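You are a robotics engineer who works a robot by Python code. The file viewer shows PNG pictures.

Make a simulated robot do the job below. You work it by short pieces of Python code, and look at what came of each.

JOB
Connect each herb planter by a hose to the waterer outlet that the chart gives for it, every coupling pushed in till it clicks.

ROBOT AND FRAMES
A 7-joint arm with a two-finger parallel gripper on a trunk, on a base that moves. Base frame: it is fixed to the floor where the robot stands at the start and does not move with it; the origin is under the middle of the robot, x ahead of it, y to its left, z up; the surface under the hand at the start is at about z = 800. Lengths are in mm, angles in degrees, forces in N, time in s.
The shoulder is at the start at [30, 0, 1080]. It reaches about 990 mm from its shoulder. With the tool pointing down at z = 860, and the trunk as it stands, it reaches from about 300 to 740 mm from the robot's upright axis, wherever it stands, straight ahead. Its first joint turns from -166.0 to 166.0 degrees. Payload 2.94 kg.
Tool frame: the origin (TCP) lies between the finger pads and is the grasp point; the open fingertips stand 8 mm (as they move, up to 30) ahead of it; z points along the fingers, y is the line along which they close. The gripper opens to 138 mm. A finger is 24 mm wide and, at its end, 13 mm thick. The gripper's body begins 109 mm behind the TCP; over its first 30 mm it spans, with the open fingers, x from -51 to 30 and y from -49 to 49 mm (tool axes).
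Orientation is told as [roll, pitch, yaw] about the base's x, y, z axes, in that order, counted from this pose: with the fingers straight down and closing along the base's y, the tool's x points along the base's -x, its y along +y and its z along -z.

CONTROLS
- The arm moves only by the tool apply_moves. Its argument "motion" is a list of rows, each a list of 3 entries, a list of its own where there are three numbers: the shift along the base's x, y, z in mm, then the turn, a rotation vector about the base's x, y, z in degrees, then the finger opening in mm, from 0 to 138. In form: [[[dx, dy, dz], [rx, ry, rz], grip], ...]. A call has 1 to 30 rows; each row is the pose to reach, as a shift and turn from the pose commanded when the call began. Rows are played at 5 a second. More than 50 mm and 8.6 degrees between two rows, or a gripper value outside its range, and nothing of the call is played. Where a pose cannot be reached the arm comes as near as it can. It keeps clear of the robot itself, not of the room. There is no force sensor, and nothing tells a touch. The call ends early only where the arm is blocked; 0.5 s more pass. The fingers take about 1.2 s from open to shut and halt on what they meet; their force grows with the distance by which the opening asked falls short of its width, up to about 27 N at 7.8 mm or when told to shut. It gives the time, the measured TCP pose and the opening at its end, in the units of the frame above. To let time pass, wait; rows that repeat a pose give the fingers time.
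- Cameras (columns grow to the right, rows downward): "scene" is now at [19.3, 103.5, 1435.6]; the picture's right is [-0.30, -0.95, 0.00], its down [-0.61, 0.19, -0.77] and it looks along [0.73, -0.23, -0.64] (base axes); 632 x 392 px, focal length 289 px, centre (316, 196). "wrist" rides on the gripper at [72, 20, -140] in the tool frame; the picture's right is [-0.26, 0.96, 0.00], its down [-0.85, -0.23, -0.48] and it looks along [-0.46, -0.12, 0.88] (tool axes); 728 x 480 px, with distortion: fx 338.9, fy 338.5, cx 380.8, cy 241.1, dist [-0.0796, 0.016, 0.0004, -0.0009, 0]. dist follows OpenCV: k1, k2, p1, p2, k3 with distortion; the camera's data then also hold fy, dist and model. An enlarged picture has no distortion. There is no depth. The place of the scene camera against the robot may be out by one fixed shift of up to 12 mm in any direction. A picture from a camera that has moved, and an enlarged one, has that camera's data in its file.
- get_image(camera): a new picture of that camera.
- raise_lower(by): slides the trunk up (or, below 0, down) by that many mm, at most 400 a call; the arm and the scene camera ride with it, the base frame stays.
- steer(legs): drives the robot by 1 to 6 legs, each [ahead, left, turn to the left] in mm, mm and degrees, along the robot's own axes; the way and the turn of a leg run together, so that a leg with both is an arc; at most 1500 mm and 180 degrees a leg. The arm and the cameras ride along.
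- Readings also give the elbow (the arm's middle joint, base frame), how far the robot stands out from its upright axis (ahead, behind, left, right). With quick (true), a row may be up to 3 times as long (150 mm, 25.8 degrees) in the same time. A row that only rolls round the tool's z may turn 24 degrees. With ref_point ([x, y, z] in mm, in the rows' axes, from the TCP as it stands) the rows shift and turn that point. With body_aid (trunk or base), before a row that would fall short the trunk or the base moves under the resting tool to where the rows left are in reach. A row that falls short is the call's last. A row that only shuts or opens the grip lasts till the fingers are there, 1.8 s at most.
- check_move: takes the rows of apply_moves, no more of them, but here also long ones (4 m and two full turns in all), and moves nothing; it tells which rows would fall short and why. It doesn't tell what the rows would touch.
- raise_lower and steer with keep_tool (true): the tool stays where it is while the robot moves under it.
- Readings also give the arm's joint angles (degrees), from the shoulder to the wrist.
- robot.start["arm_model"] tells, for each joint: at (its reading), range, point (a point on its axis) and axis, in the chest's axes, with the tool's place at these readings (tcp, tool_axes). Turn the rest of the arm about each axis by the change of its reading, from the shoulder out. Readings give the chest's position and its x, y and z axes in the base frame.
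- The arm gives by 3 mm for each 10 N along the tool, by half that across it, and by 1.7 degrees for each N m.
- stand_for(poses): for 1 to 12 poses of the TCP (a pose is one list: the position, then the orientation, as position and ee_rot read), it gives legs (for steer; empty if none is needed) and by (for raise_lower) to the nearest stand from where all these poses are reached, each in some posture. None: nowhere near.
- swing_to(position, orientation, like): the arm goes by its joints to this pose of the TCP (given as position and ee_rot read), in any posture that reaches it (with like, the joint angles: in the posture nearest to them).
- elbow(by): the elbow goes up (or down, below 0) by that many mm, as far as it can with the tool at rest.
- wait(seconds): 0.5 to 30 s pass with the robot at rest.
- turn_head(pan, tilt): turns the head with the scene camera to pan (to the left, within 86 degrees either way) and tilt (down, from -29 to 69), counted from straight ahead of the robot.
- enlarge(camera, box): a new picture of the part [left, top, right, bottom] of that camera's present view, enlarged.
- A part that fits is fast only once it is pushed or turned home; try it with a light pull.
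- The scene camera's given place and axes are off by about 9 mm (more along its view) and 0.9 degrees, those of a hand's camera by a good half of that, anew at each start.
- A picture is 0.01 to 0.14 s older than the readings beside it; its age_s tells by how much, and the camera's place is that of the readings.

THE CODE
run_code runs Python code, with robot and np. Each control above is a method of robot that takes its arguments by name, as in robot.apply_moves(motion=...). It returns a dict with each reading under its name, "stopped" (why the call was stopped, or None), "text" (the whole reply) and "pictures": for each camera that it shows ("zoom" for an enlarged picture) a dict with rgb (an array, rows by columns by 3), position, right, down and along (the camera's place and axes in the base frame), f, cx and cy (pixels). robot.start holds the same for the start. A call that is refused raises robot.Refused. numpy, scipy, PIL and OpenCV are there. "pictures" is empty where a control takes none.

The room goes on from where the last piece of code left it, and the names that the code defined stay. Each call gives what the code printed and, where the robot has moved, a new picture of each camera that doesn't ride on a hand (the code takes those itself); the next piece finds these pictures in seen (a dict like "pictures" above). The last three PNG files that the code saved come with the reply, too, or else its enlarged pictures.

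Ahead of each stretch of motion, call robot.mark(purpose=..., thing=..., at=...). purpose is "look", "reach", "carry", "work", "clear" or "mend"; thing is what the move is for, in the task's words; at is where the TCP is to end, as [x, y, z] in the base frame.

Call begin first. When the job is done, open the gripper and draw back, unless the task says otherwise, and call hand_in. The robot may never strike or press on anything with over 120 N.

Request:
begin()

```text
The code runs in /workdir/runs/start0.
time_s: 0.0
position: [350.3, -251.5, 1249.8]
ee_rot: [-0.1, 0.0, 0.0]
opening: 138.1
joint angles: [56.6, 5.7, 20.7, 75.9, -2.0, 98.8, -36.3]
elbow: [76.7, -49.0, 1433.8]
trunk travel left (down, up): [-300.0, 154.0]
robot x, y, heading: [-0.7, -4.5, 0.0]
stands out: [402.0, 283.0, 283.0, 345.0]
chest position: [-0.3, 1.3, 1080.2]
chest axes: [[1.0, 0.0, 0.0], [0.0, 1.0, 0.0], [0.0, 0.0, 1.0]]
head pan, tilt: [-17.6, 39.8]
at 0 s; pictures: scene
```

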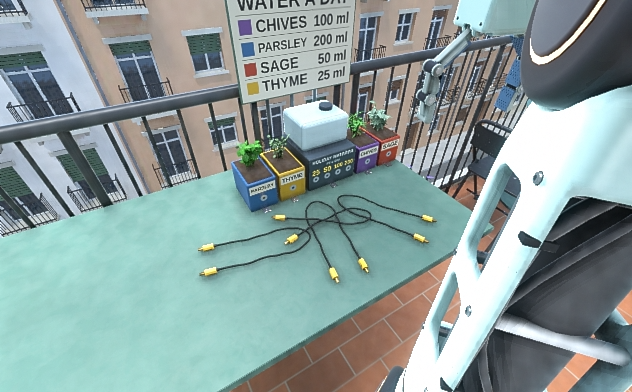

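```python
import json
print({k:v for k,v in robot.start.items() if k not in ('pictures',)})
from PIL import Image
def sv(p,name,scale=1):
    im=Image.fromarray(np.asarray(p['rgb']).astype('uint8'))
    if scale!=1: im=im.resize((int(im.width*scale),int(im.height*scale)),Image.LANCZOS)
    im.save(name)
def meta(p): return {k:v for k,v in p.items() if k!='rgb'}
for k,p in robot.start['pictures'].items(): print(k,p['rgb'].shape,meta(p))
z1=robot.enlarge(camera='scene',box=[220,90,420,220])['pictures']['zoom']; print(z1['rgb'].shape,meta(z1)); sv(z1,'z1.png')
z2=robot.enlarge(camera='scene',box=[185,170,450,300])['pictures']['zoom']; print(z2['rgb'].shape,meta(z2)); sv(z2,'z2.png')
w=robot.get_image(camera='wrist')['pictures']['wrist']; print(meta(w)); sv(w,'w.png')
```

```text
{'stopped': None, 'text': 'time_s: 0.0\nposition: [350.3, -251.5, 1249.8]\nee_rot: [-0.1, 0.0, 0.0]\nopening: 138.1\njoint angles: [56.6, 5.7, 20.7, 75.9, -2.0, 98.8, -36.3]\nelbow: [76.7, -49.0, 1433.8]\ntrunk travel left (down, up): [-300.0, 154.0]\nrobot x, y, heading: [-0.7, -4.5, 0.0]\nstands out: [402.0, 283.0, 283.0, 345.0]\nchest position: [-0.3, 1.3, 1080.2]\nchest axes: [[1.0, 0.0, 0.0], [0.0, 1.0, 0.0], [0.0, 0.0, 1.0]]\nhead pan, tilt: [-17.6, 39.8]', 'time_s': 0.0, 'position': [350.3, -251.5, 1249.8], 'ee_rot': [-0.1, 0.0, 0.0], 'opening': 138.1, 'joint angles': [56.6, 5.7, 20.7, 75.9, -2.0, 98.8, -36.3], 'elbow': [76.7, -49.0, 1433.8], 'trunk travel left (down, up)': [-300.0, 154.0], 'robot x, y, heading': [-0.7, -4.5, 0.0], 'stands out': [402.0, 283.0, 283.0, 345.0], 'chest position': [-0.3, 1.3, 1080.2], 'chest axes': [[1.0, 0.0, 0.0], [0.0, 1.0, 0.0], [0.0, 0.0, 1.0]], 'head pan, tilt': [-17.6, 39.8], 'arm_model': {'at': [56.58, 5.65, 20.7, 75.87, -2.0, 98.82, -36.26], 'range': [[-164.0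, 164.0], [-84.0, 118.0], [-147.0, 147.0], [2.0, 147.0], [-164.0, 164.0], [-115.0, 115.0], [-172.0, 172.0]], 'point': [[30.0, 0.0, -140.0], [30.0, 0.0, 0.0], [35.9, -8.9, 107.5], [77.2, -49.5, 355.1], [161.4, -112.9, 406.1], [351.0, -252.0, 442.6], [351.1, -252.0, 372.6]], 'axis': [[0.0, 0.0, -1.0], [0.8347, 0.5508, 0.0], [0.0543, -0.0822, 0.9951], [0.587, 0.8088, 0.0348], [0.7966, -0.5847, 0.1536], [0.5917, 0.8062, 0.0004], [0.0005, 0.0001, -1.0]], 'slides': [False, False, False, False, False, False, False], 'tcp': [351.2, -252.0, 170.6], 'tool_axes': [[-1.0, 0.0004, -0.0005], [0.0004, 1.0, 0.0001], [0.0005, 0.0001, -1.0]]}}
scene (392, 632, 3) {'position': array([  19.3,  103.5, 1435.6]), 'right': array([-0.3024, -0.9532,  0.    ]), 'down': array([-0.6096,  0.1934, -0.7687]), 'along': array([ 0.7328, -0.2324, -0.6396]), 'f': 289.4, 'cx': 316.0, 'cy': 196.0, 'age_s': 0.034}
wrist (480, 728, 3) {'position': array([ 278.6, -231.4, 1390. ]), 'right': array([ 2.633e-01,  9.647e-01, -6.000e-04]), 'down': array([ 0.8491, -0.2315,  0.4749]), 'along': array([ 0.458 , -0.1255, -0.88  ]), 'f': 338.9, 'cx': 380.8, 'cy': 241.1, 'fy': 338.5, 'dist': array([-0.0796,  0.016 ,  0.0004, -0.0009,  0.    ]), 'model': 'radial', 'age_s': 0.028}
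(392, 632, 3) {'position': array([  19.3,  103.5, 1435.6]), 'right': array([-0.3024, -0.9532,  0.    ]), 'down': array([-0.6096,  0.1934, -0.7687]), 'along': array([ 0.7328, -0.2324, -0.6396]), 'f': 872.6, 'cx': 303.9, 'cy': 319.6, 'age_s': 0.034}
(392, 632, 3) {'position': array([  19.3,  103.5, 1435.6]), 'right': array([-0.3024, -0.9532,  0.    ]), 'down': array([-0.6096,  0.1934, -0.7687]), 'along': array([ 0.7328, -0.2324, -0.6396]), 'f': 690.2, 'cx': 312.4, 'cy': 103.0, 'age_s': 0.034}
{'position': array([ 278.6, -231.4, 1390. ]), 'right': array([ 2.633e-01,  9.647e-01, -6.000e-04]), 'down': array([ 0.8491, -0.2315,  0.4749]), 'along': array([ 0.458 , -0.1255, -0.88  ]), 'f': 338.9, 'cx': 380.8, 'cy': 241.1, 'fy': 338.5, 'dist': array([-0.0796,  0.016 ,  0.0004, -0.0009,  0.    ]), 'model': 'radial', 'age_s': 0.028}
at 0 s; pictures: z1.png, z2.png, w.png
```

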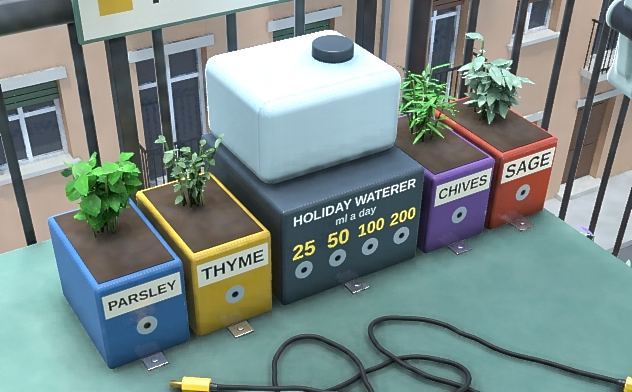

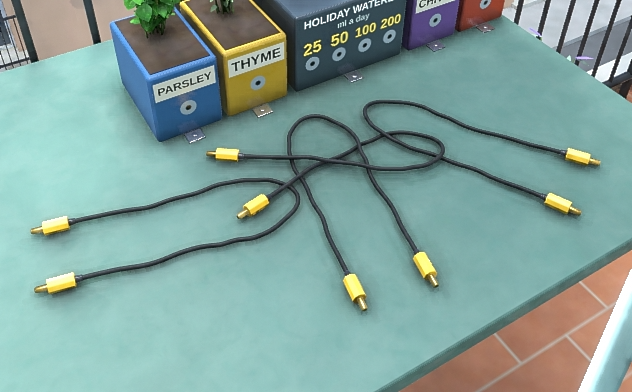

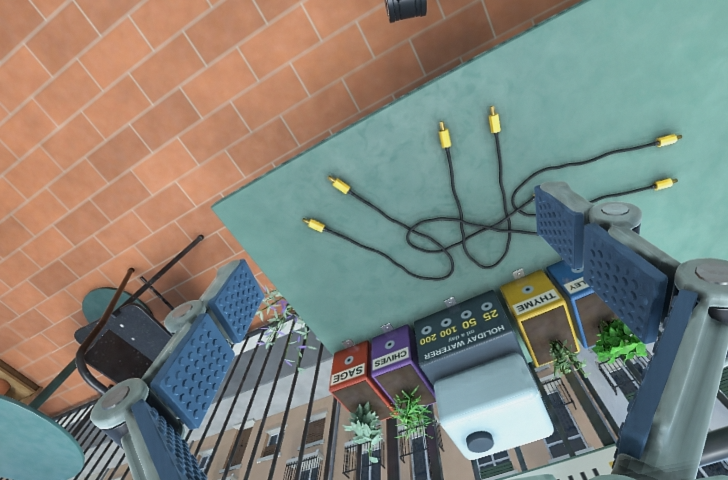

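```python
Z={}
def zoom(cam,box,name,scale=1):
    p=robot.enlarge(camera=cam,box=box)['pictures']['zoom']; sv(p,name+'.png',scale); Z[name]=p; return p
zoom('scene',[210,0,380,105],'chart')
zoom('scene',[275,185,380,250],'tangle',1.5)
zoom('wrist',[395,185,555,290],'tanglew',1.5)
```

```text
at 0 s; pictures: chart.png, tangle.png, tanglew.png
```

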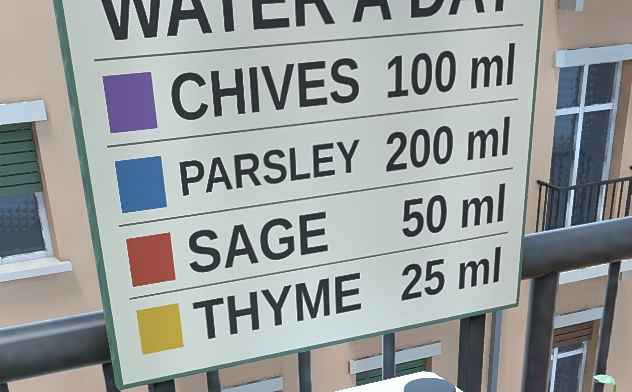

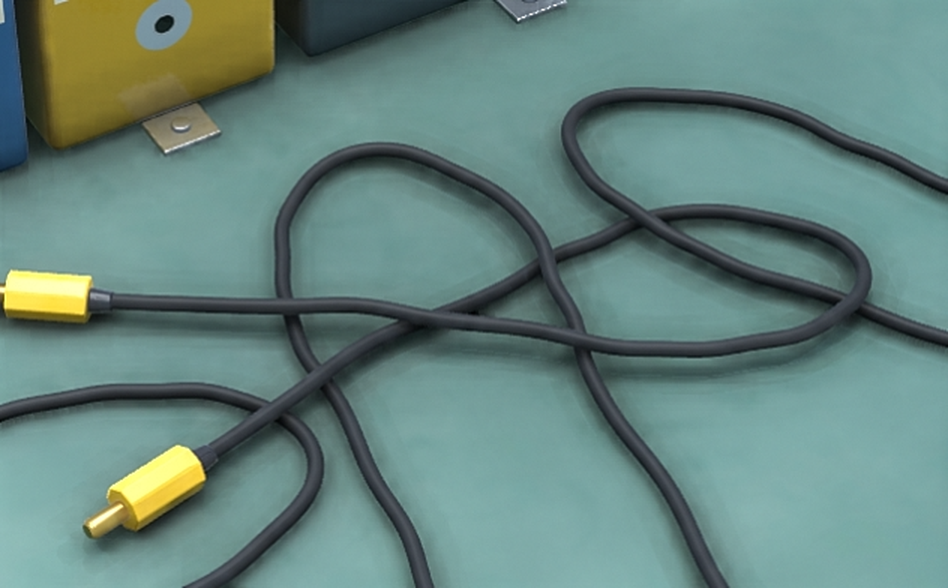

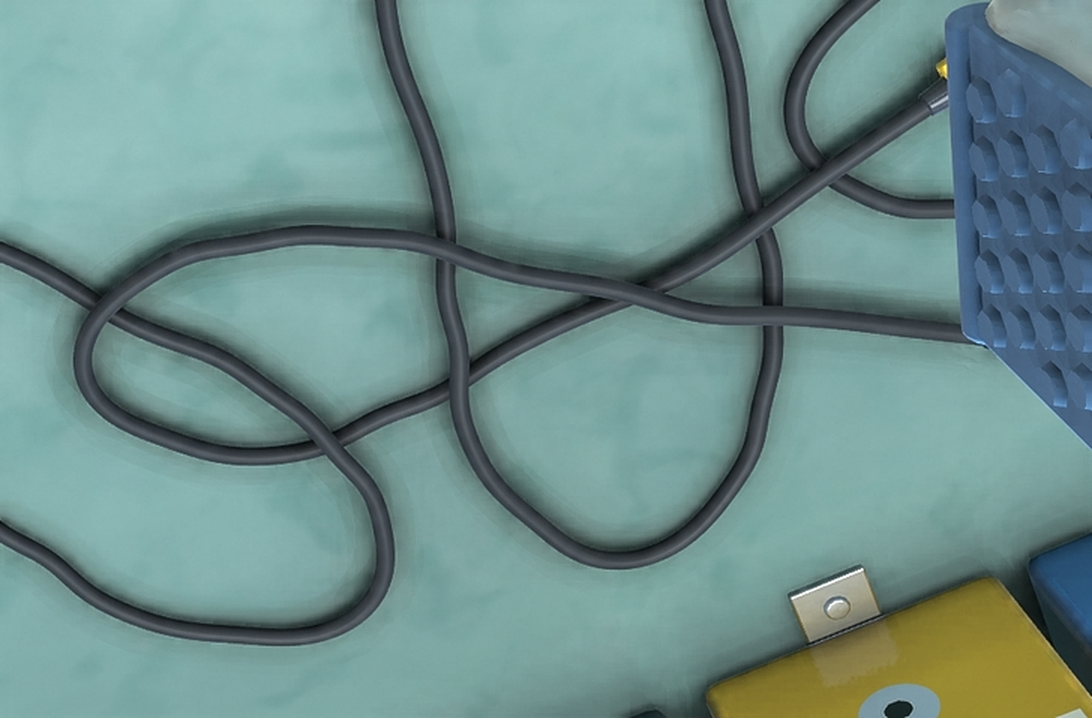

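```python
zoom('scene',[235,150,340,215],'s_left',1.5)
zoom('scene',[305,125,410,190],'s_right',1.5)
zoom('wrist',[325,280,505,400],'w_right',1.5)
```

```text
at 0 s; pictures: s_left.png, s_right.png, w_right.png
```

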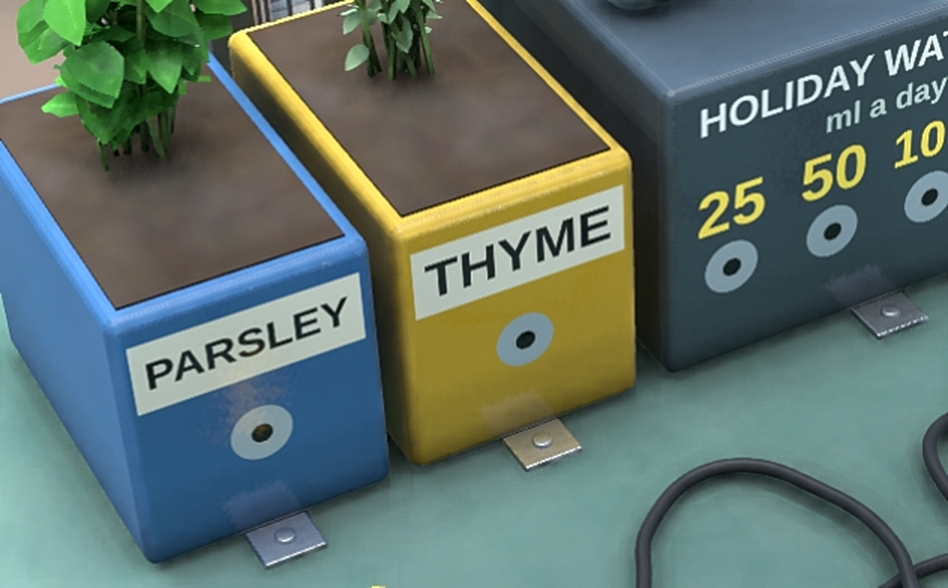

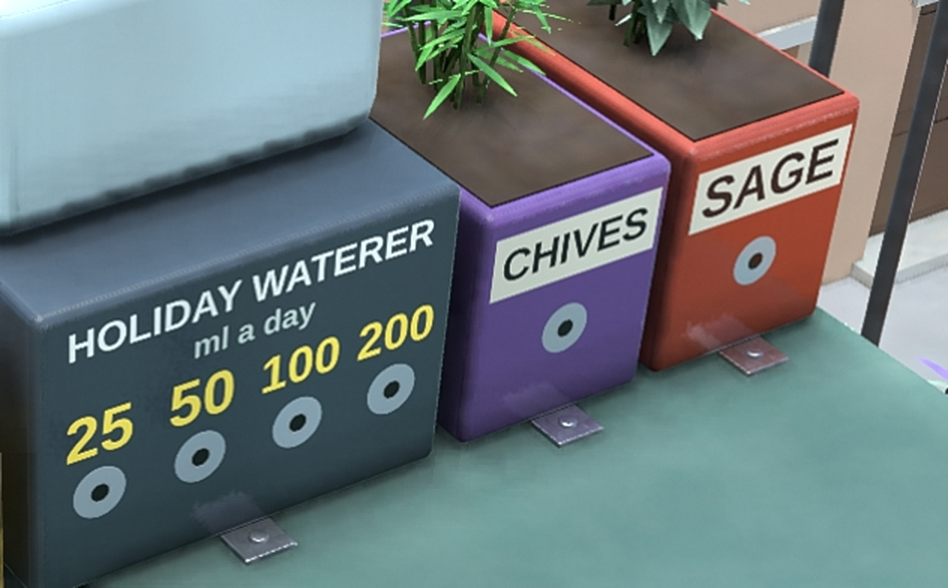

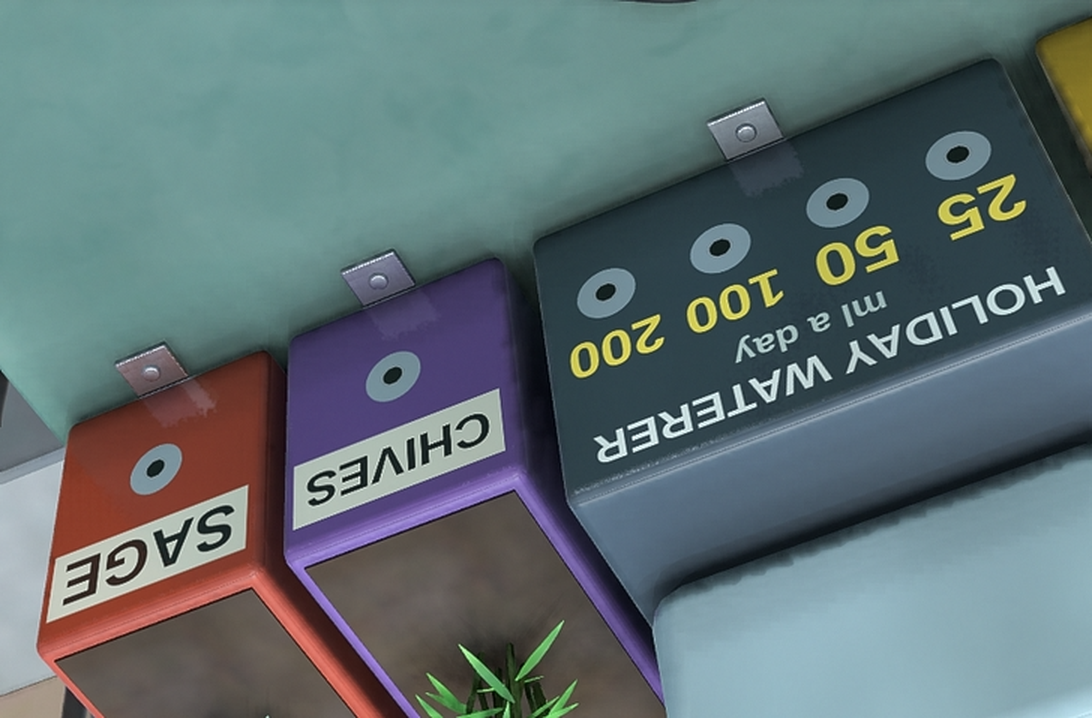

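```python
zoom('wrist',[470,250,590,330],'w_left',1.5)
zoom('wrist',[410,90,530,170],'w_C',1.5)
zoom('scene',[300,240,405,305],'s_C',1.5)
```

```text
at 0 s; pictures: w_left.png, w_C.png, s_C.png
```

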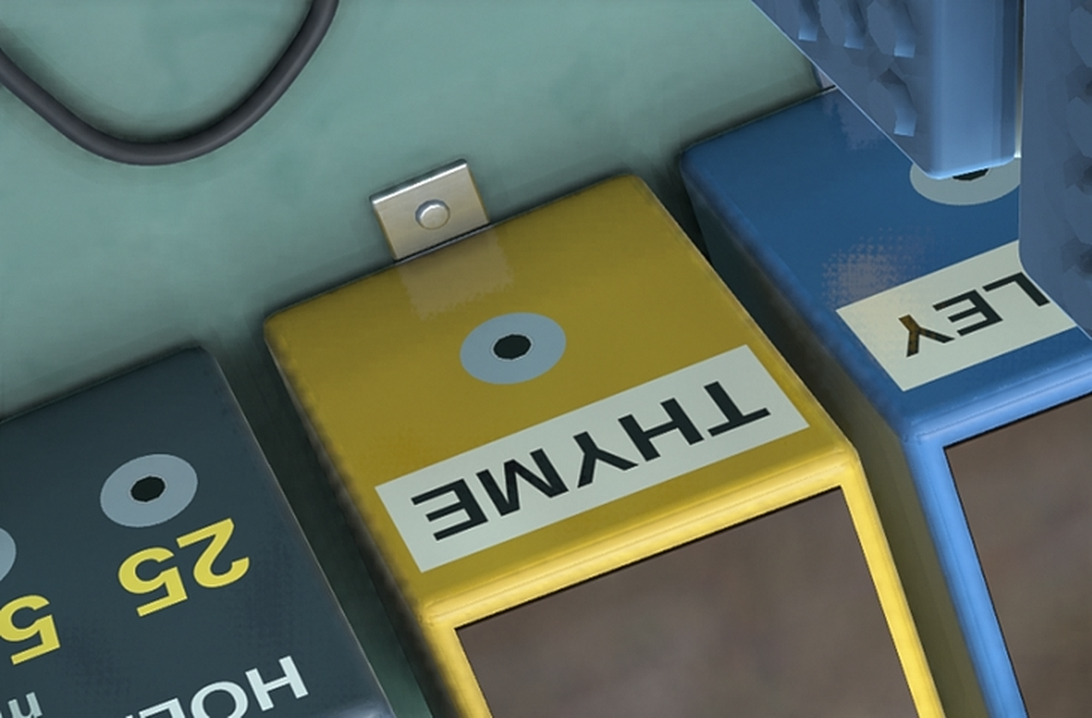

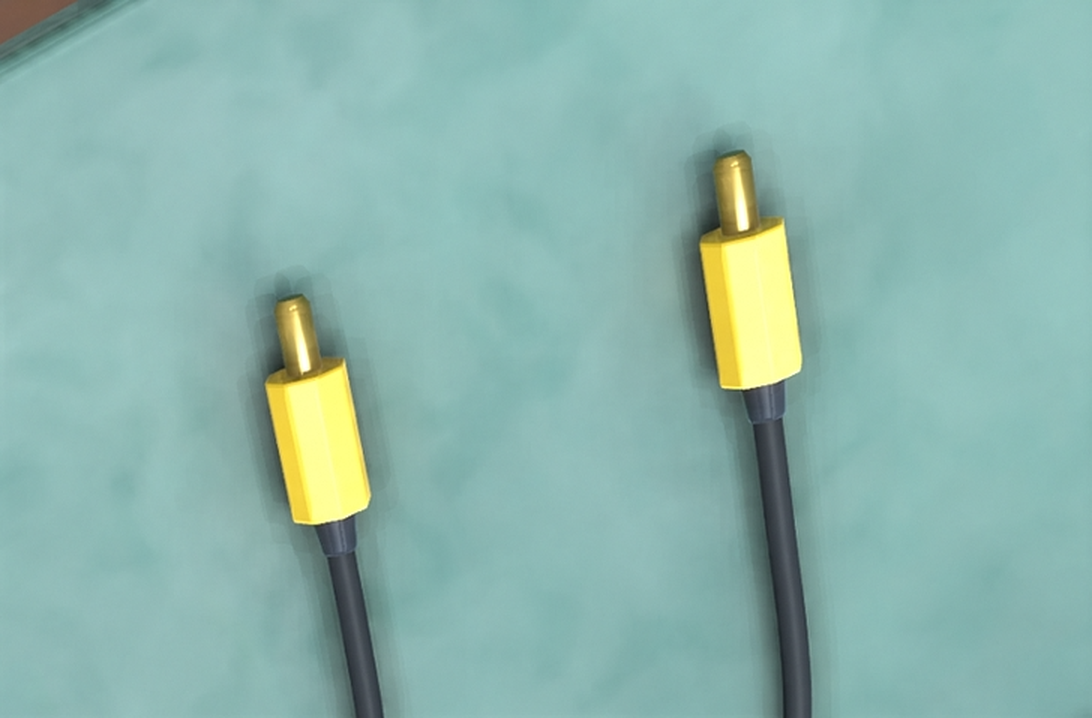

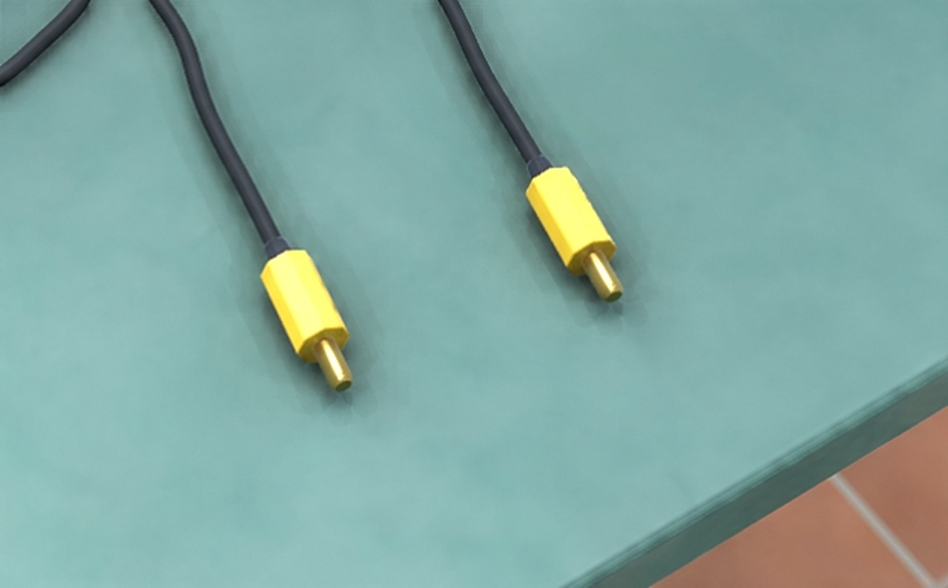

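```python
import cv2
np.set_printoptions(precision=1,suppress=True,linewidth=160)
def ray(p,u,v,s=1):
    u=(u+0.5)/s-0.5; v=(v+0.5)/s-0.5
    fy=p.get('fy',p['f'])
    if p.get('dist') is not None and np.any(p['dist']):
        K=np.array([[p['f'],0,p['cx']],[0,fy,p['cy']],[0,0,1.]])
        x,y=cv2.undistortPoints(np.array([[[u,v]]],float),K,np.array(p['dist'],float))[0,0]
    else: x=(u-p['cx'])/p['f']; y=(v-p['cy'])/fy
    d=np.array(p['along'])+x*np.array(p['right'])+y*np.array(p['down'])
    return np.array(p['position'],float), d/np.linalg.norm(d)
def tri(rs):
    A=np.zeros((3,3));b=np.zeros(3)
    for o,d in rs:
        M=np.eye(3)-np.outer(d,d);A+=M;b+=M@o
    X=np.linalg.solve(A,b)
    return X,[float(np.linalg.norm(np.cross(X-o,d))) for o,d in rs]
def onz(r,z):
    o,d=r; return o+d*(z-o[2])/d[2]
obs={
'thyme':[('s_left',525,339),('w_left',512,346)],
'25':[('s_left',731,266),('w_left',148,489)],
'50':[('s_right',200,457),('w_right',837,201)],
'100':[('s_right',297,422),('w_right',720,247)],
'200':[('s_right',391,389),('w_right',605,292)],
'chives':[('s_right',564,328),('w_right',392,375)],
'sage':[('s_right',755,260),('w_right',155,468)],
'parsley':[('s_left',262,432),('w_left',968,171)],
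'sc_thyme':[('s_left',542,440),('w_left',432,214)],
'sc_wat':[('s_right',258,537),('w_right',745,132)],
'sc_chi':[('s_right',567,422),('w_right',378,281)],
'sc_sage':[('s_right',754,352),('w_right',151,372)],
'C1tip':[('s_C',343,385),('w_C',731,154)],
'C2tip':[('s_C',614,296),('w_C',291,298)],
'C1boot':[('s_C',273,240),('w_C',767,418)],
'C2boot':[('s_C',535,158),('w_C',341,552)],
}
for k,o in obs.items():
    X,e=tri([ray(Z[n],u,v,1.5) for n,u,v in o]); print(k,X,np.round(e,1))
print(meta(Z['w_C']))
```

```text
thyme [746.5 -51.7 851.4] [4.5 4.5]
25 [ 768.3 -136.8  849.5] [4.7 4.7]
50 [ 779.6 -181.   848.1] [4.7 4.7]
100 [ 790.8 -225.1  847.5] [5. 5.]
200 [ 803.  -270.   845.7] [5.1 5.1]
chives [ 826.2 -357.3  842.7] [5.6 5.6]
sage [ 853.2 -461.1  840.1] [6.1 6.1]
parsley [723.   47.9 852.2] [4. 4.]
sc_thyme [737.3 -54.1 810.2] [4.9 4.9]
sc_wat [ 775.7 -205.5  806.4] [5.3 5.3]
sc_chi [ 815.3 -358.9  802.4] [5.9 5.9]
sc_sage [ 841.5 -462.1  800.1] [6.6 6.6]
C1tip [388.4 -73.4 820.3] [4.4 4.4]
C2tip [ 392.5 -156.3  819.6] [4.8 4.8]
C1boot [438.5 -71.5 819.9] [4.8 4.8]
C2boot [ 442.7 -155.1  819.5] [5.2 5.2]
{'position': array([ 278.6, -231.4, 1390. ]), 'right': array([ 0.3,  1. , -0. ]), 'down': array([ 0.8, -0.2,  0.5]), 'along': array([ 0.5, -0.1, -0.9]), 'f': 1913.2, 'cx': -154.3, 'cy': 882.4, 'age_s': 0.028}
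at 0 s; pictures: none, as the robot has not moved
```

```python
def proj(p,X):
    X=np.atleast_2d(X)-np.array(p['position'])
    z=X@np.array(p['along']); x=X@np.array(p['right'])/z; y=X@np.array(p['down'])/z
    if p.get('dist') is not None and np.any(p['dist']):
        k1,k2,p1,p2,k3=p['dist']; r2=x*x+y*y; c=1+k1*r2+k2*r2**2+k3*r2**3
        x,y=x*c+2*p1*x*y+p2*(r2+2*x*x), y*c+p1*(r2+2*y*y)+2*p2*x*y
    return np.stack([p['cx']+p['f']*x,p['cy']+p.get('fy',p['f'])*y],1)
def topdown(ps,z,name,xr=(200,1000),yr=(-650,400),s=1.0,grid=100):
    xs=np.arange(xr[1],xr[0],-1/s); ys=np.arange(yr[1],yr[0],-1/s)
    Xg,Yg=np.meshgrid(xs,ys,indexing='ij')
    P=np.stack([Xg.ravel(),Yg.ravel(),np.full(Xg.size,z)],1)
    out=np.zeros(Xg.shape+(3,),np.uint8)
    for p in ps:
        uv=proj(p,P).astype(np.float32); u=uv[:,0].reshape(Xg.shape); v=uv[:,1].reshape(Xg.shape)
        im=cv2.remap(np.asarray(p['rgb']).astype(np.uint8),u,v,cv2.INTER_LINEAR)
        m=(u>1)&(v>1)&(u<p['rgb'].shape[1]-2)&(v<p['rgb'].shape[0]-2)&(((P-p['position'])@p['along']).reshape(Xg.shape)>0)
        out[m]=im[m]
    for x in range(int(np.ceil(xr[0]/grid))*grid,xr[1],grid):
        r=int((xr[1]-x)*s); cv2.line(out,(0,r),(out.shape[1],r),(255,255,255),1); cv2.putText(out,str(x),(2,r-3),0,0.45,(255,0,0),1)
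    for y in range(int(np.ceil(yr[0]/grid))*grid,yr[1],grid):
        c=int((yr[1]-y)*s); cv2.line(out,(c,0),(c,out.shape[0]),(255,255,255),1); cv2.putText(out,str(y),(c+2,14),0,0.45,(255,0,0),1)
    Image.fromarray(out).save(name); return out
S0=robot.get_image(camera='scene')['pictures']['scene']
topdown([S0,z2],808,'td_s.png'); topdown([w],808,'td_w.png')
```

```text
at 0 s; pictures: td_s.png, td_w.png
```

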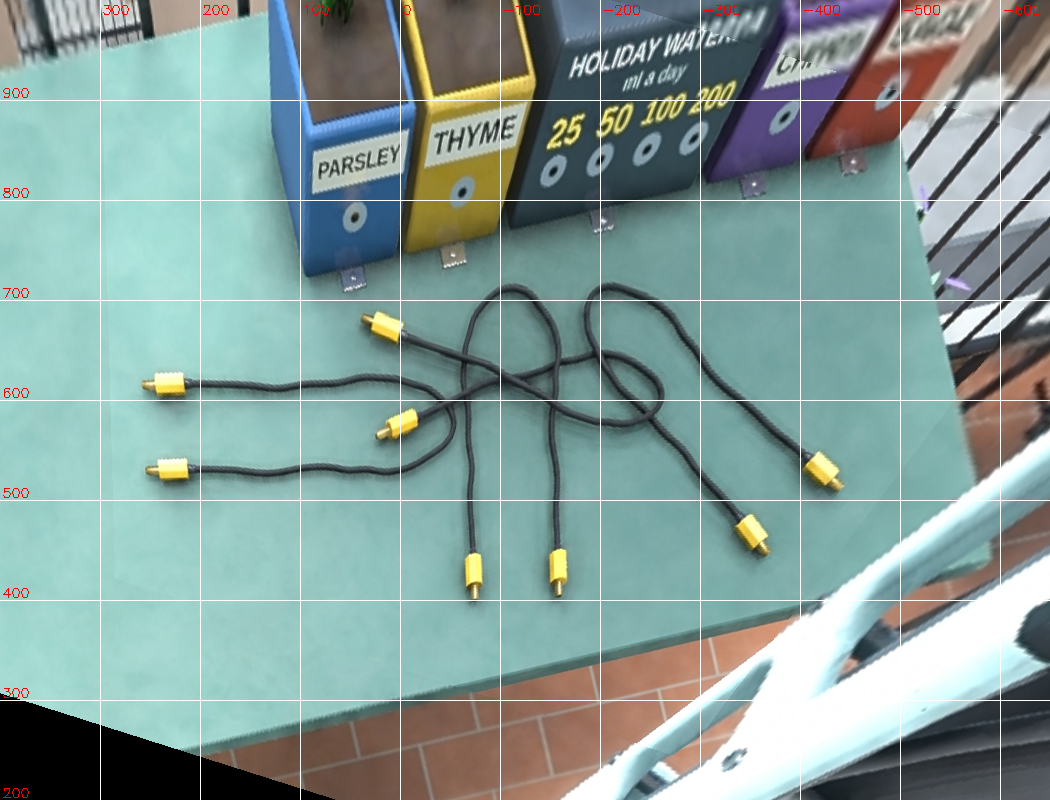

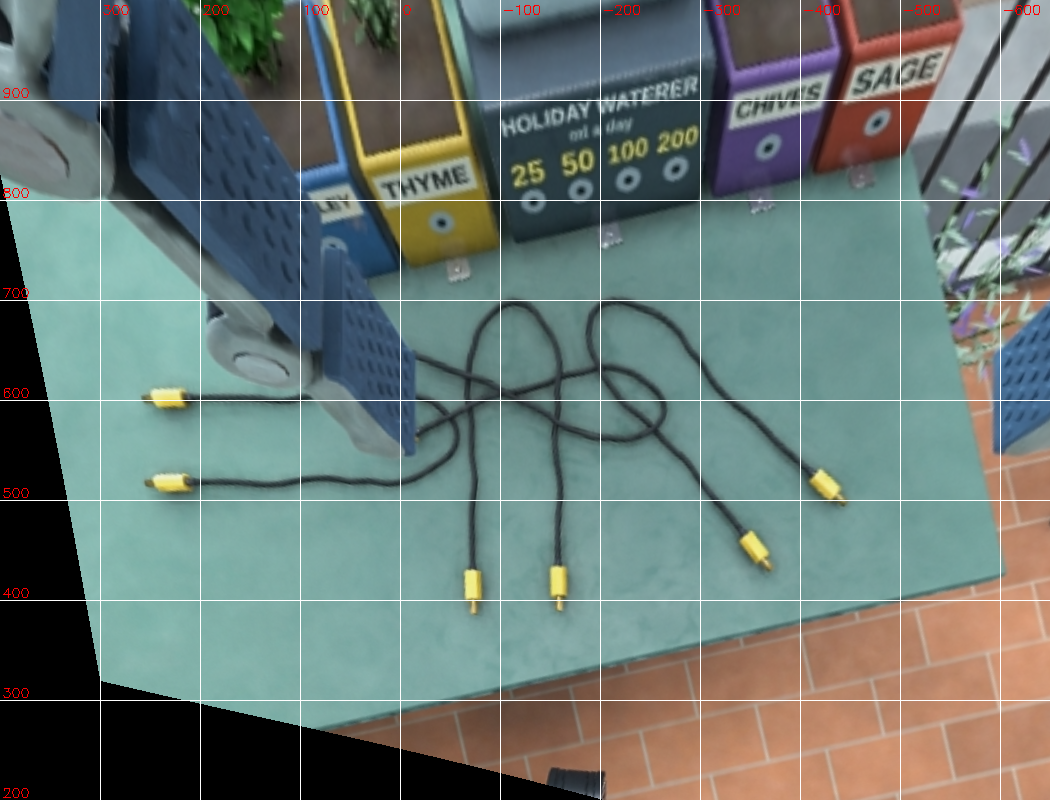

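```python
topdown([S0,w],0,'floor.png',xr=(-400,1400),yr=(-1500,600),s=0.5,grid=200)
zoom('wrist',[190,245,310,345],'fR0',1.5)
zoom('wrist',[510,170,630,280],'fL0',1.5)
from scipy.spatial.transform import Rotation as Rot
R0=np.diag([-1.,1,-1])
def Rof(e): return Rot.from_euler('xyz',e,degrees=True).as_matrix()@R0
def eof(R): return Rot.from_matrix(R@R0.T).as_euler('xyz',degrees=True)
T=-20
poses=[[690,40,872,0,T,12.5],[820,-465,872,0,T,12.5],[605,220,832,0,T,90],[425,-73,832,0,T,180],[520,-418,832,0,T,-130]]
print(Rof([0,T,0]))
print(robot.stand_for(poses=poses)['text'])
```

```text
[[-0.9  0.   0.3]
 [ 0.   1.   0. ]
 [-0.3  0.  -0.9]]
legs: [[150.0, -225.0, 0.0]]
by: 0.0
at 0 s; pictures: scene, floor.png, fR0.png, fL0.png
```

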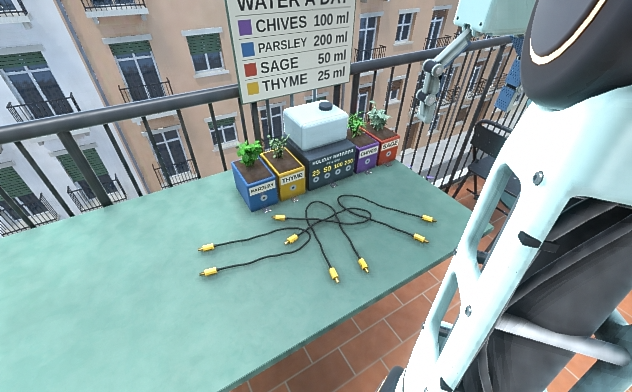

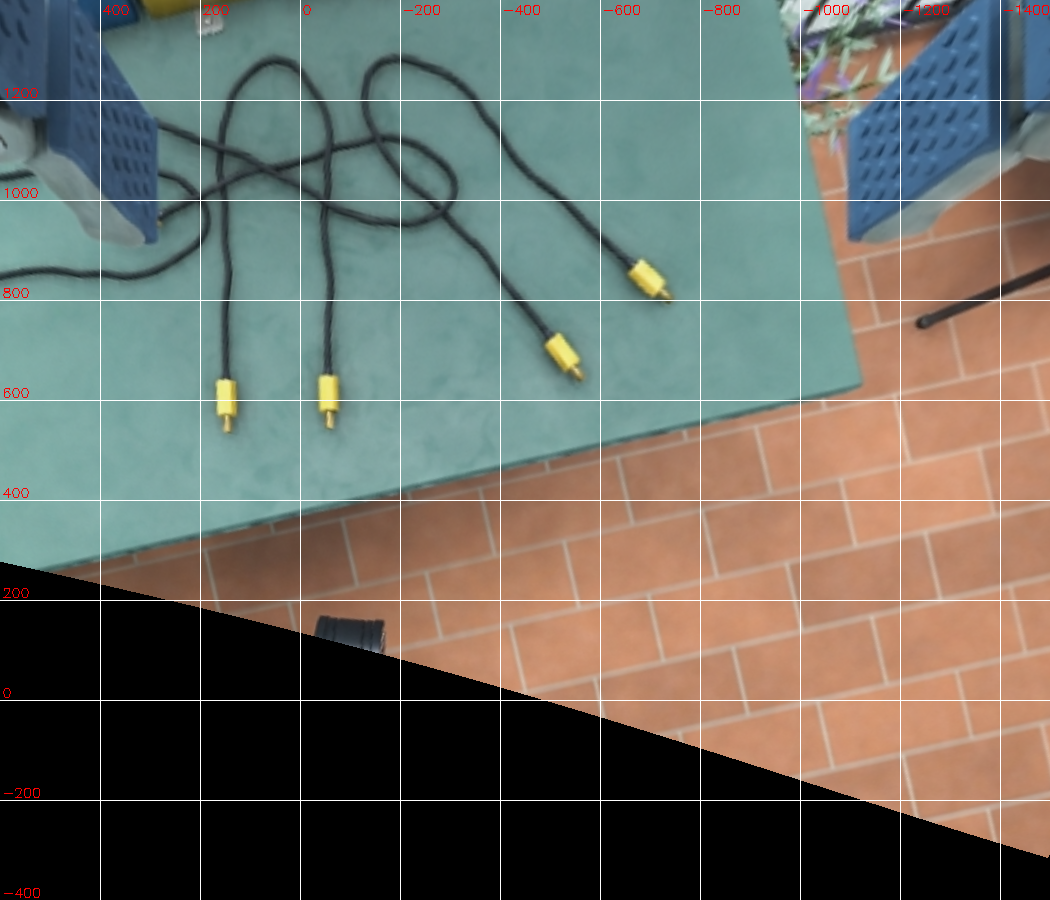

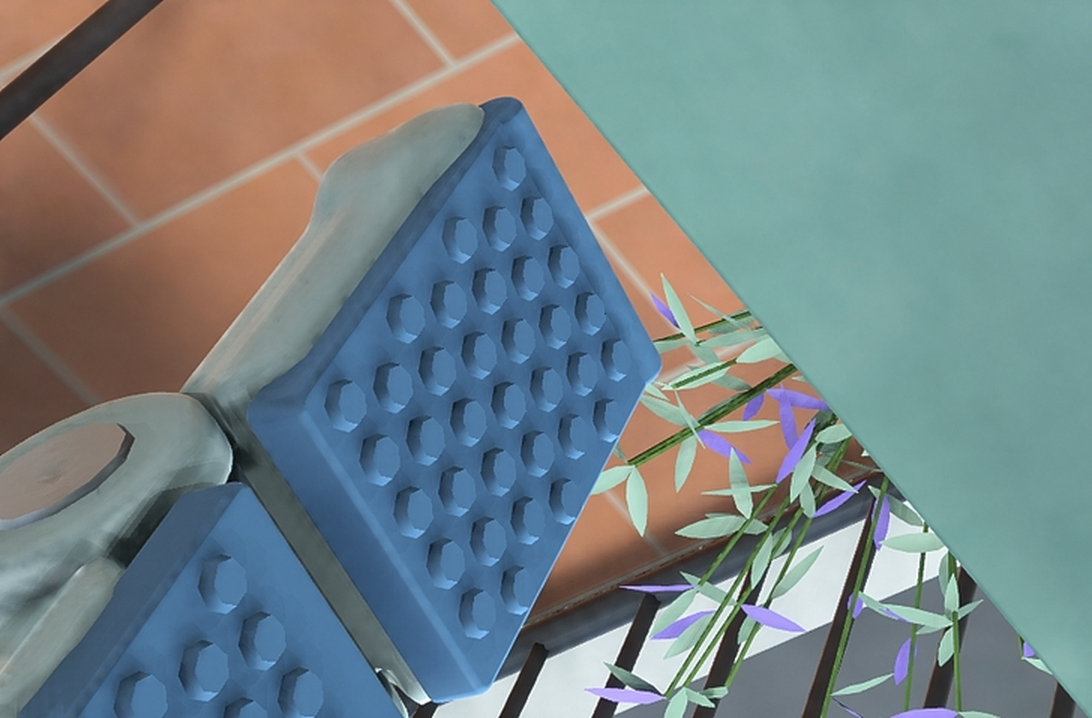

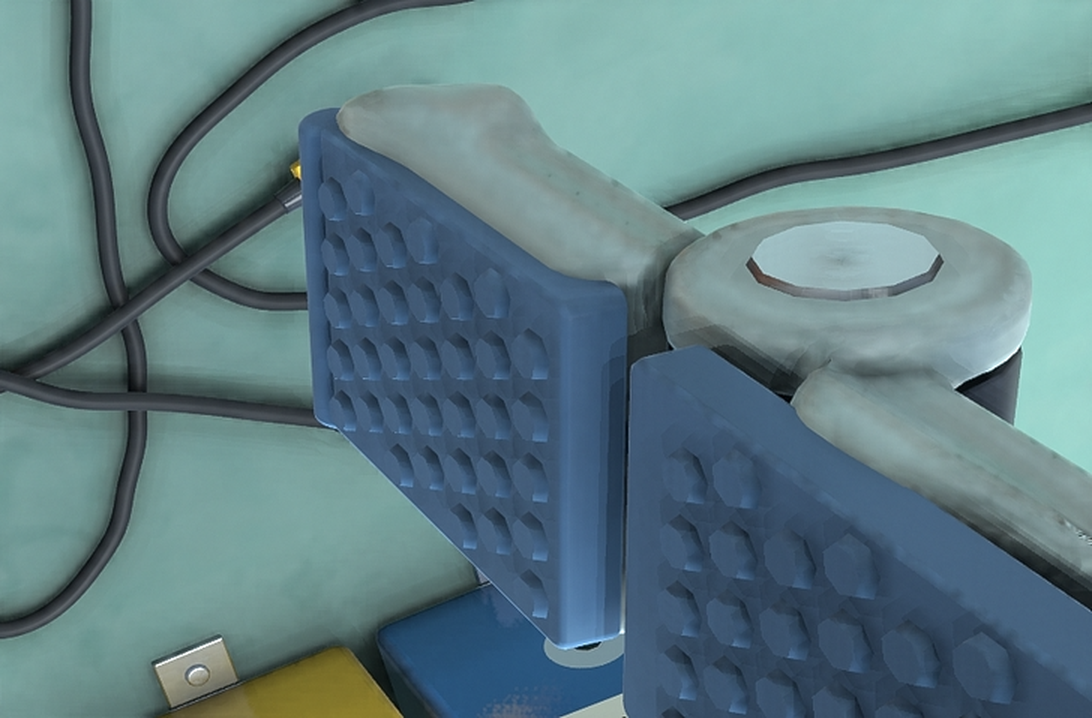

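```python
AM=robot.start['arm_model']
from scipy.optimize import least_squares
def fk(q):
    R=np.eye(3); t=np.zeros(3); pts=[]
    for i in range(7):
        a=np.array(AM['axis'][i],float); a/=np.linalg.norm(a); p=np.array(AM['point'][i],float)
        pts.append(R@p+t)
        Ri=Rot.from_rotvec(a*np.radians(q[i]-AM['at'][i])).as_matrix()
        t=R@(p-Ri@p)+t; R=R@Ri
    return R@np.array(AM['tcp'])+t, R@np.array(AM['tool_axes']).T, pts
lo=np.array(AM['range'])[:,0]; hi=np.array(AM['range'])[:,1]
def ik(P,R,q0,chest):
    def f(q):
        p,r,_=fk(q)
        return np.r_[p+chest-P, 300*Rot.from_matrix(r@R.T).as_rotvec(), 0.01*(q-q0)]
    s=least_squares(f,np.clip(q0,lo+1,hi-1),bounds=(lo,hi))
    return s.x, np.linalg.norm(s.fun[:6])
picks={'B1':(675,20,70),'B2':(575,0,115),'A1':(608,232,90),'A2':(523,230,90),'C1':(420,-73,180),'C2':(423,-157,180),'D1':(455,-352,-143),'D2':(520,-423,-130)}
socks={'parsley':(723,48),'thyme':(746,-52),'200':(800,-270),'sage':(845,-461)}
for base in [(65,-293),(100,-285)]:
    ch=np.array([base[0],base[1],1080.]); print(base)
    for k,(x,y,yaw) in list(picks.items())+[(k,(x-15,y-3,12.5)) for k,(x,y) in socks.items()]:
        R=Rof([0,T,yaw]); P=np.array([x,y,808 if k in picks else 845])-R[:,2]*25
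        az=np.degrees(np.arctan2(y-base[1],x-base[0]-30)); j7=-((yaw-az+180)%360-180)
        q,e=ik(P,R,np.array([-az+10,45,10,75,0,60,j7]),ch); print(k,q,round(e,1))
# fingertip corners in tool frame (nominal camera)
Rt=Rof(robot.start['ee_rot']); Pt=np.array(robot.start['position'])
for n,u,v,y in [('fR0',518,98,-69),('fR0',662,365,-69),('fL0',299,122,69),('fL0',315,422,69)]:
    o,d=ray(Z[n],u,v,1.5); o=Rt.T@(o-Pt); d=Rt.T@d
    print(n,o, 'on y',o+d*(y-o[1])/d[1],'on z=8',o+d*(8-o[2])/d[2])
```

```text
(65, -293)
B1 [-11.   51.1  17.   80.2   3.2  36.8 -52. ] 0.0
B2 [ -8.1  47.8  19.1  87.5   8.   47.9 -99.1] 0.0
A1 [-33.   63.9  14.9  53.3   2.9  51.  -53.4] 0.0
A2 [-34.8  52.9  16.1  76.3   2.7  38.1 -48.8] 0.0
C1 [ -17.8   37.5   12.1  106.4    2.6   54.4 -153.3] 0.0
C2 [  -8.8   34.3   10.7  112.7    0.4   52.5 -161.6] 0.0
D1 [  1.5  32.9   2.2 114.6 -16.9  50.1 156.4] 0.0
D2 [  4.9  38.3  -1.5 103.5 -20.1  51.3 138.3] 0.0
parsley [-31.7  48.9  -0.2  75.  -10.4  37.6  26.3] 0.0
thyme [-20.7  45.2   1.9  82.1  -8.2  33.1  15.4] 0.0
200 [  5.6  47.3   8.6  78.7  -3.1  34.8 -11.1] 0.0
sage [ 22.   60.5  11.5  53.   -0.1  49.5 -30.2] 0.0
(100, -285)
B1 [ -9.7  46.6  18.2  89.7   3.4  31.9 -51.8] 0.0
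B2 [ -6.8  43.7  20.3  96.3   8.9  43.3 -99.7] 0.0
A1 [-32.7  57.9  15.6  65.8   3.   44.3 -52.3] 0.0
A2 [-35.3  48.8  16.8  84.8   2.6  33.3 -47. ] 0.0
C1 [ -18.1   33.9   12.5  113.8    3.6   50.5 -153.1] 0.0
C2 [  -8.6   30.7   10.9  119.9    1.1   48.8 -161.9] 0.0
D1 [  2.8  29.5   2.3 121.6 -18.3  46.6 157. ] 0.0
D2 [  6.2  34.7  -1.6 110.8 -21.7  47.5 139. ] 0.0
parsley [-33.6  43.9  -1.3  84.6 -10.9  33.1  28.5] 0.0
thyme [-21.8  40.4   1.   91.4  -8.4  28.7  16.6] 0.0
200 [  7.3  42.4   9.1  88.2  -2.7  30.3 -12. ] 0.0
sage [ 25.1  54.5  12.5  65.2   0.4  43.8 -32.1] 0.0
fR0 [  71.7   19.9 -140.2] on y [  5.2 -69.    3.5] on z=8 [  3.1 -71.8   8. ]
fR0 [  71.7   19.9 -140.2] on y [-19.3 -69.    3.3] on z=8 [-22.3 -71.9   8. ]
fL0 [  71.7   19.9 -140.2] on y [11.3 69.  -9.4] on z=8 [ 3.3 75.5  8. ]
fL0 [  71.7   19.9 -140.2] on y [-11.4  69.   -9.2] on z=8 [-22.3  75.5   8. ]
at 0 s; pictures: none, as the robot has not moved
```

```python
robot.mark(purpose='reach',thing='hose coupling',at=[672,12,832])
r=robot.steer(legs=[[90,-285,0]]); print(r['text'])
Z['w0']=w
w1=robot.get_image(camera='wrist')['pictures']['wrist']; sv(w1,'w.png'); print(meta(w1))
```

```text
time_s: 3.1
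position: [443.3, -532.9, 1251.5]
ee_rot: [0.0, 0.0, 0.2]
opening: 138.1
joint angles: [56.6, 5.7, 20.7, 75.8, -2.0, 98.9, -36.3]
elbow: [170.3, -333.9, 1434.4]
trunk travel left (down, up): [-300.0, 154.0]
robot x, y, heading: [89.1, -282.7, 0.3]
stands out: [402.0, 283.0, 283.0, 345.0]
chest position: [91.0, -283.0, 1079.9]
chest axes: [[1.0, 0.0033, 0.0002], [-0.0033, 1.0, -0.0003], [-0.0002, 0.0003, 1.0]]
head pan, tilt: [-17.6, 39.8]
{'position': array([ 370.7, -512.2, 1390.1]), 'right': array([ 0.3,  1. , -0. ]), 'down': array([ 0.8, -0.2,  0.5]), 'along': array([ 0.5, -0.1, -0.9]), 'f': 338.9, 'cx': 380.8, 'cy': 241.1, 'fy': 338.5, 'dist': array([-0.1,  0. ,  0. , -0. ,  0. ]), 'model': 'radial', 'age_s': 0.038}
at 3 s; pictures: scene, w.png
```

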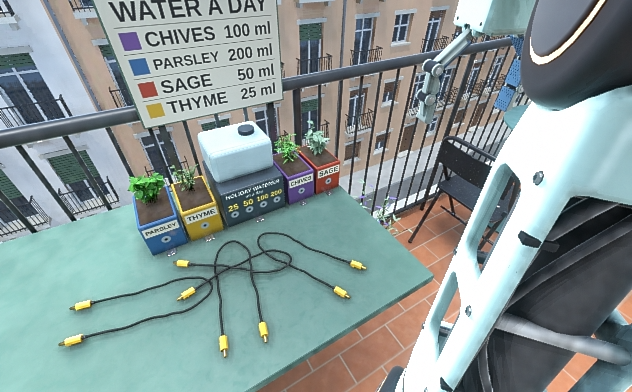

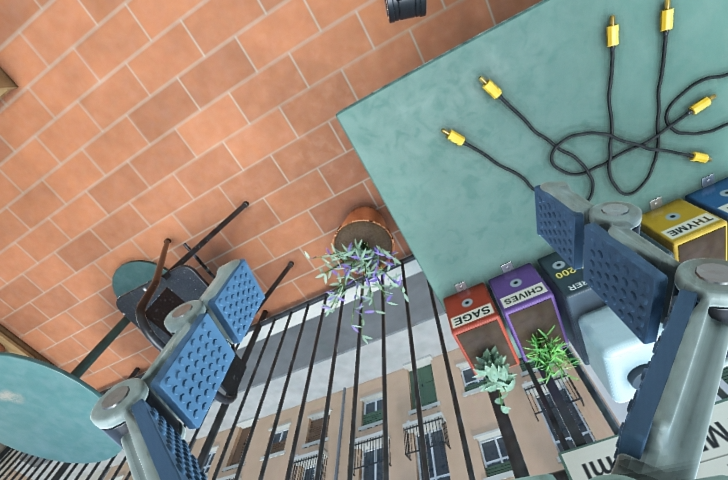

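```python
from scipy import ndimage as ndi
np.set_printoptions(precision=2,suppress=True,linewidth=170)
def axes(p):
    M=np.array([p['right'],p['down'],p['along']],float).T
    U,_,V=np.linalg.svd(M); return U@V
CAL={'wrist':np.zeros(6),'scene':np.zeros(6)}
def cor(p,cam,c=None):
    c=CAL[cam] if c is None else c
    A=axes(p); q=dict(p); q['position']=np.array(p['position'])+A@c[:3]
    B=A@Rot.from_rotvec(np.radians(c[3:])).as_matrix()
    q['right'],q['down'],q['along']=B.T; return q
def find_socket(p,uv,rad):
    # rad: expected ring radius in px ; returns centre of dark hole in light ring nearest uv
    im=np.asarray(p['rgb']).astype(float); g=ndi.gaussian_filter(im,(1,1,0))
    v=g.max(2); best=None
    for th in (45,60,80):
        lab,n=ndi.label(v<th)
        for i,sl in enumerate(ndi.find_objects(lab)):
            m=lab[sl]==i+1; a=m.sum()
            if a<0.025*np.pi*rad**2 or a>0.25*np.pi*rad**2: continue
            ys,xs=np.nonzero(m); xs=xs+sl[1].start; ys=ys+sl[0].start
            c=np.array([xs.mean(),ys.mean()]); C=np.cov(np.stack([xs,ys]))
            if np.linalg.det(C)<=0: continue
            fill=a/(4*np.pi*np.sqrt(np.linalg.det(C)))
            if fill<0.95: continue
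            L=np.linalg.cholesky(C)*2; an=np.linspace(0,2*np.pi,24,endpoint=False)
            pts=c[:,None]+1.9*L@np.stack([np.cos(an),np.sin(an)])
            if pts.min()<0 or pts[0].max()>im.shape[1]-1 or pts[1].max()>im.shape[0]-1: continue
            col=g[pts[1].round().astype(int),pts[0].round().astype(int)]
            if col.min(1).min()<70 or col.std(0).max()>16 or col[:,2].mean()<col[:,0].mean(): continue
            d=np.linalg.norm(c-uv)
            if best is None or d<best[0]-3: best=(d,c)
    return None if best is None else best[1]
SO={k:tri([ray(Z[n],u,v,1.5) for n,u,v in obs[k]])[0] for k in ['parsley','thyme','25','50','100','200','chives','sage']}
OBS=[]  # (view, cam, name, pic meta, u, v)
VIEW=[0]
def addobs(view,cam,name,p,u,v):
    d=ray(p,u,v)[1]; d=axes(p).T@d
    OBS.append(dict(view=view,cam=cam,name=name,pos=np.array(p['position'],float),A=axes(p),xy=d[:2]/d[2]))
for k,o in obs.items():
    for n,u,v in o:
        if k=='parsley' and n[0]=='w': continue
        addobs('v0','scene' if n[0]=='s' else 'wrist',k,Z[n],(u+.5)/1.5-.5,(v+.5)/1.5-.5)
def zoom_at(cam,full,X,half_mm,minw=None):
    pc=cor(full,cam); uv=proj(pc,X)[0]; dist=(X-pc['position'])@pc['along']
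    H,W=full['rgb'].shape[:2]
    if dist<30 or not(3<uv[0]<W-3 and 3<uv[1]<H-3): return None
    d=(X-pc['position']); 
    if dist/np.linalg.norm(d)<0.55: return None
    h=max(half_mm*full['f']/dist,H/12); wd=h*W/H
    h=min(h,H/2); wd=min(wd,W/2)
    cx=np.clip(uv[0],wd,W-wd); cy=np.clip(uv[1],h,H-h)
    return robot.enlarge(camera=cam,box=[float(cx-wd),float(cy-h),float(cx+wd),float(cy+h)])['pictures']['zoom']
def see_sockets(view,cam,full,names=None,tol=15,add=True):
    out={}
    for k in (names or SO):
        p=zoom_at(cam,full,SO[k],35)
        if p is None: continue
        pc=cor(p,cam); uv=proj(pc,SO[k])[0]; dist=(SO[k]-pc['position'])@pc['along']; s=p['f']/dist
        c=find_socket(p,uv,12*s)
        if c is not None and np.linalg.norm(c-uv)/s<tol:
            if add: addobs(view,cam,k,p,*c)
            out[k]=np.round((c-uv)/s,1)
    return out
S1=seen['scene']
print(see_sockets('v1','scene',S1)); print(see_sockets('v1','wrist',w1))
zoom('wrist',[595,0,715,80],'w1_C',1.5); zoom('scene',[195,305,300,370],'s1_C',1.5); zoom('scene',[140,245,245,310],'s1_B',1.5)
```

```text
{'parsley': array([ 1. , -2.4]), 'thyme': array([ 0.7, -2.6]), '25': array([ 0.1, -2.5]), '50': array([-0.5, -2.7]), '100': array([-0.9, -2.5]), '200': array([-1.7, -2.3]), 'chives': array([-2.7, -2.3]), 'sage': array([-4.4, -1.8])}
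{'thyme': array([-2.2, -4.4]), '200': array([ 2.6, -6.7]), 'chives': array([ 4.4, -7.6]), 'sage': array([ 5.7, -8.4])}
at 3 s; pictures: w1_C.png, s1_C.png, s1_B.png
```

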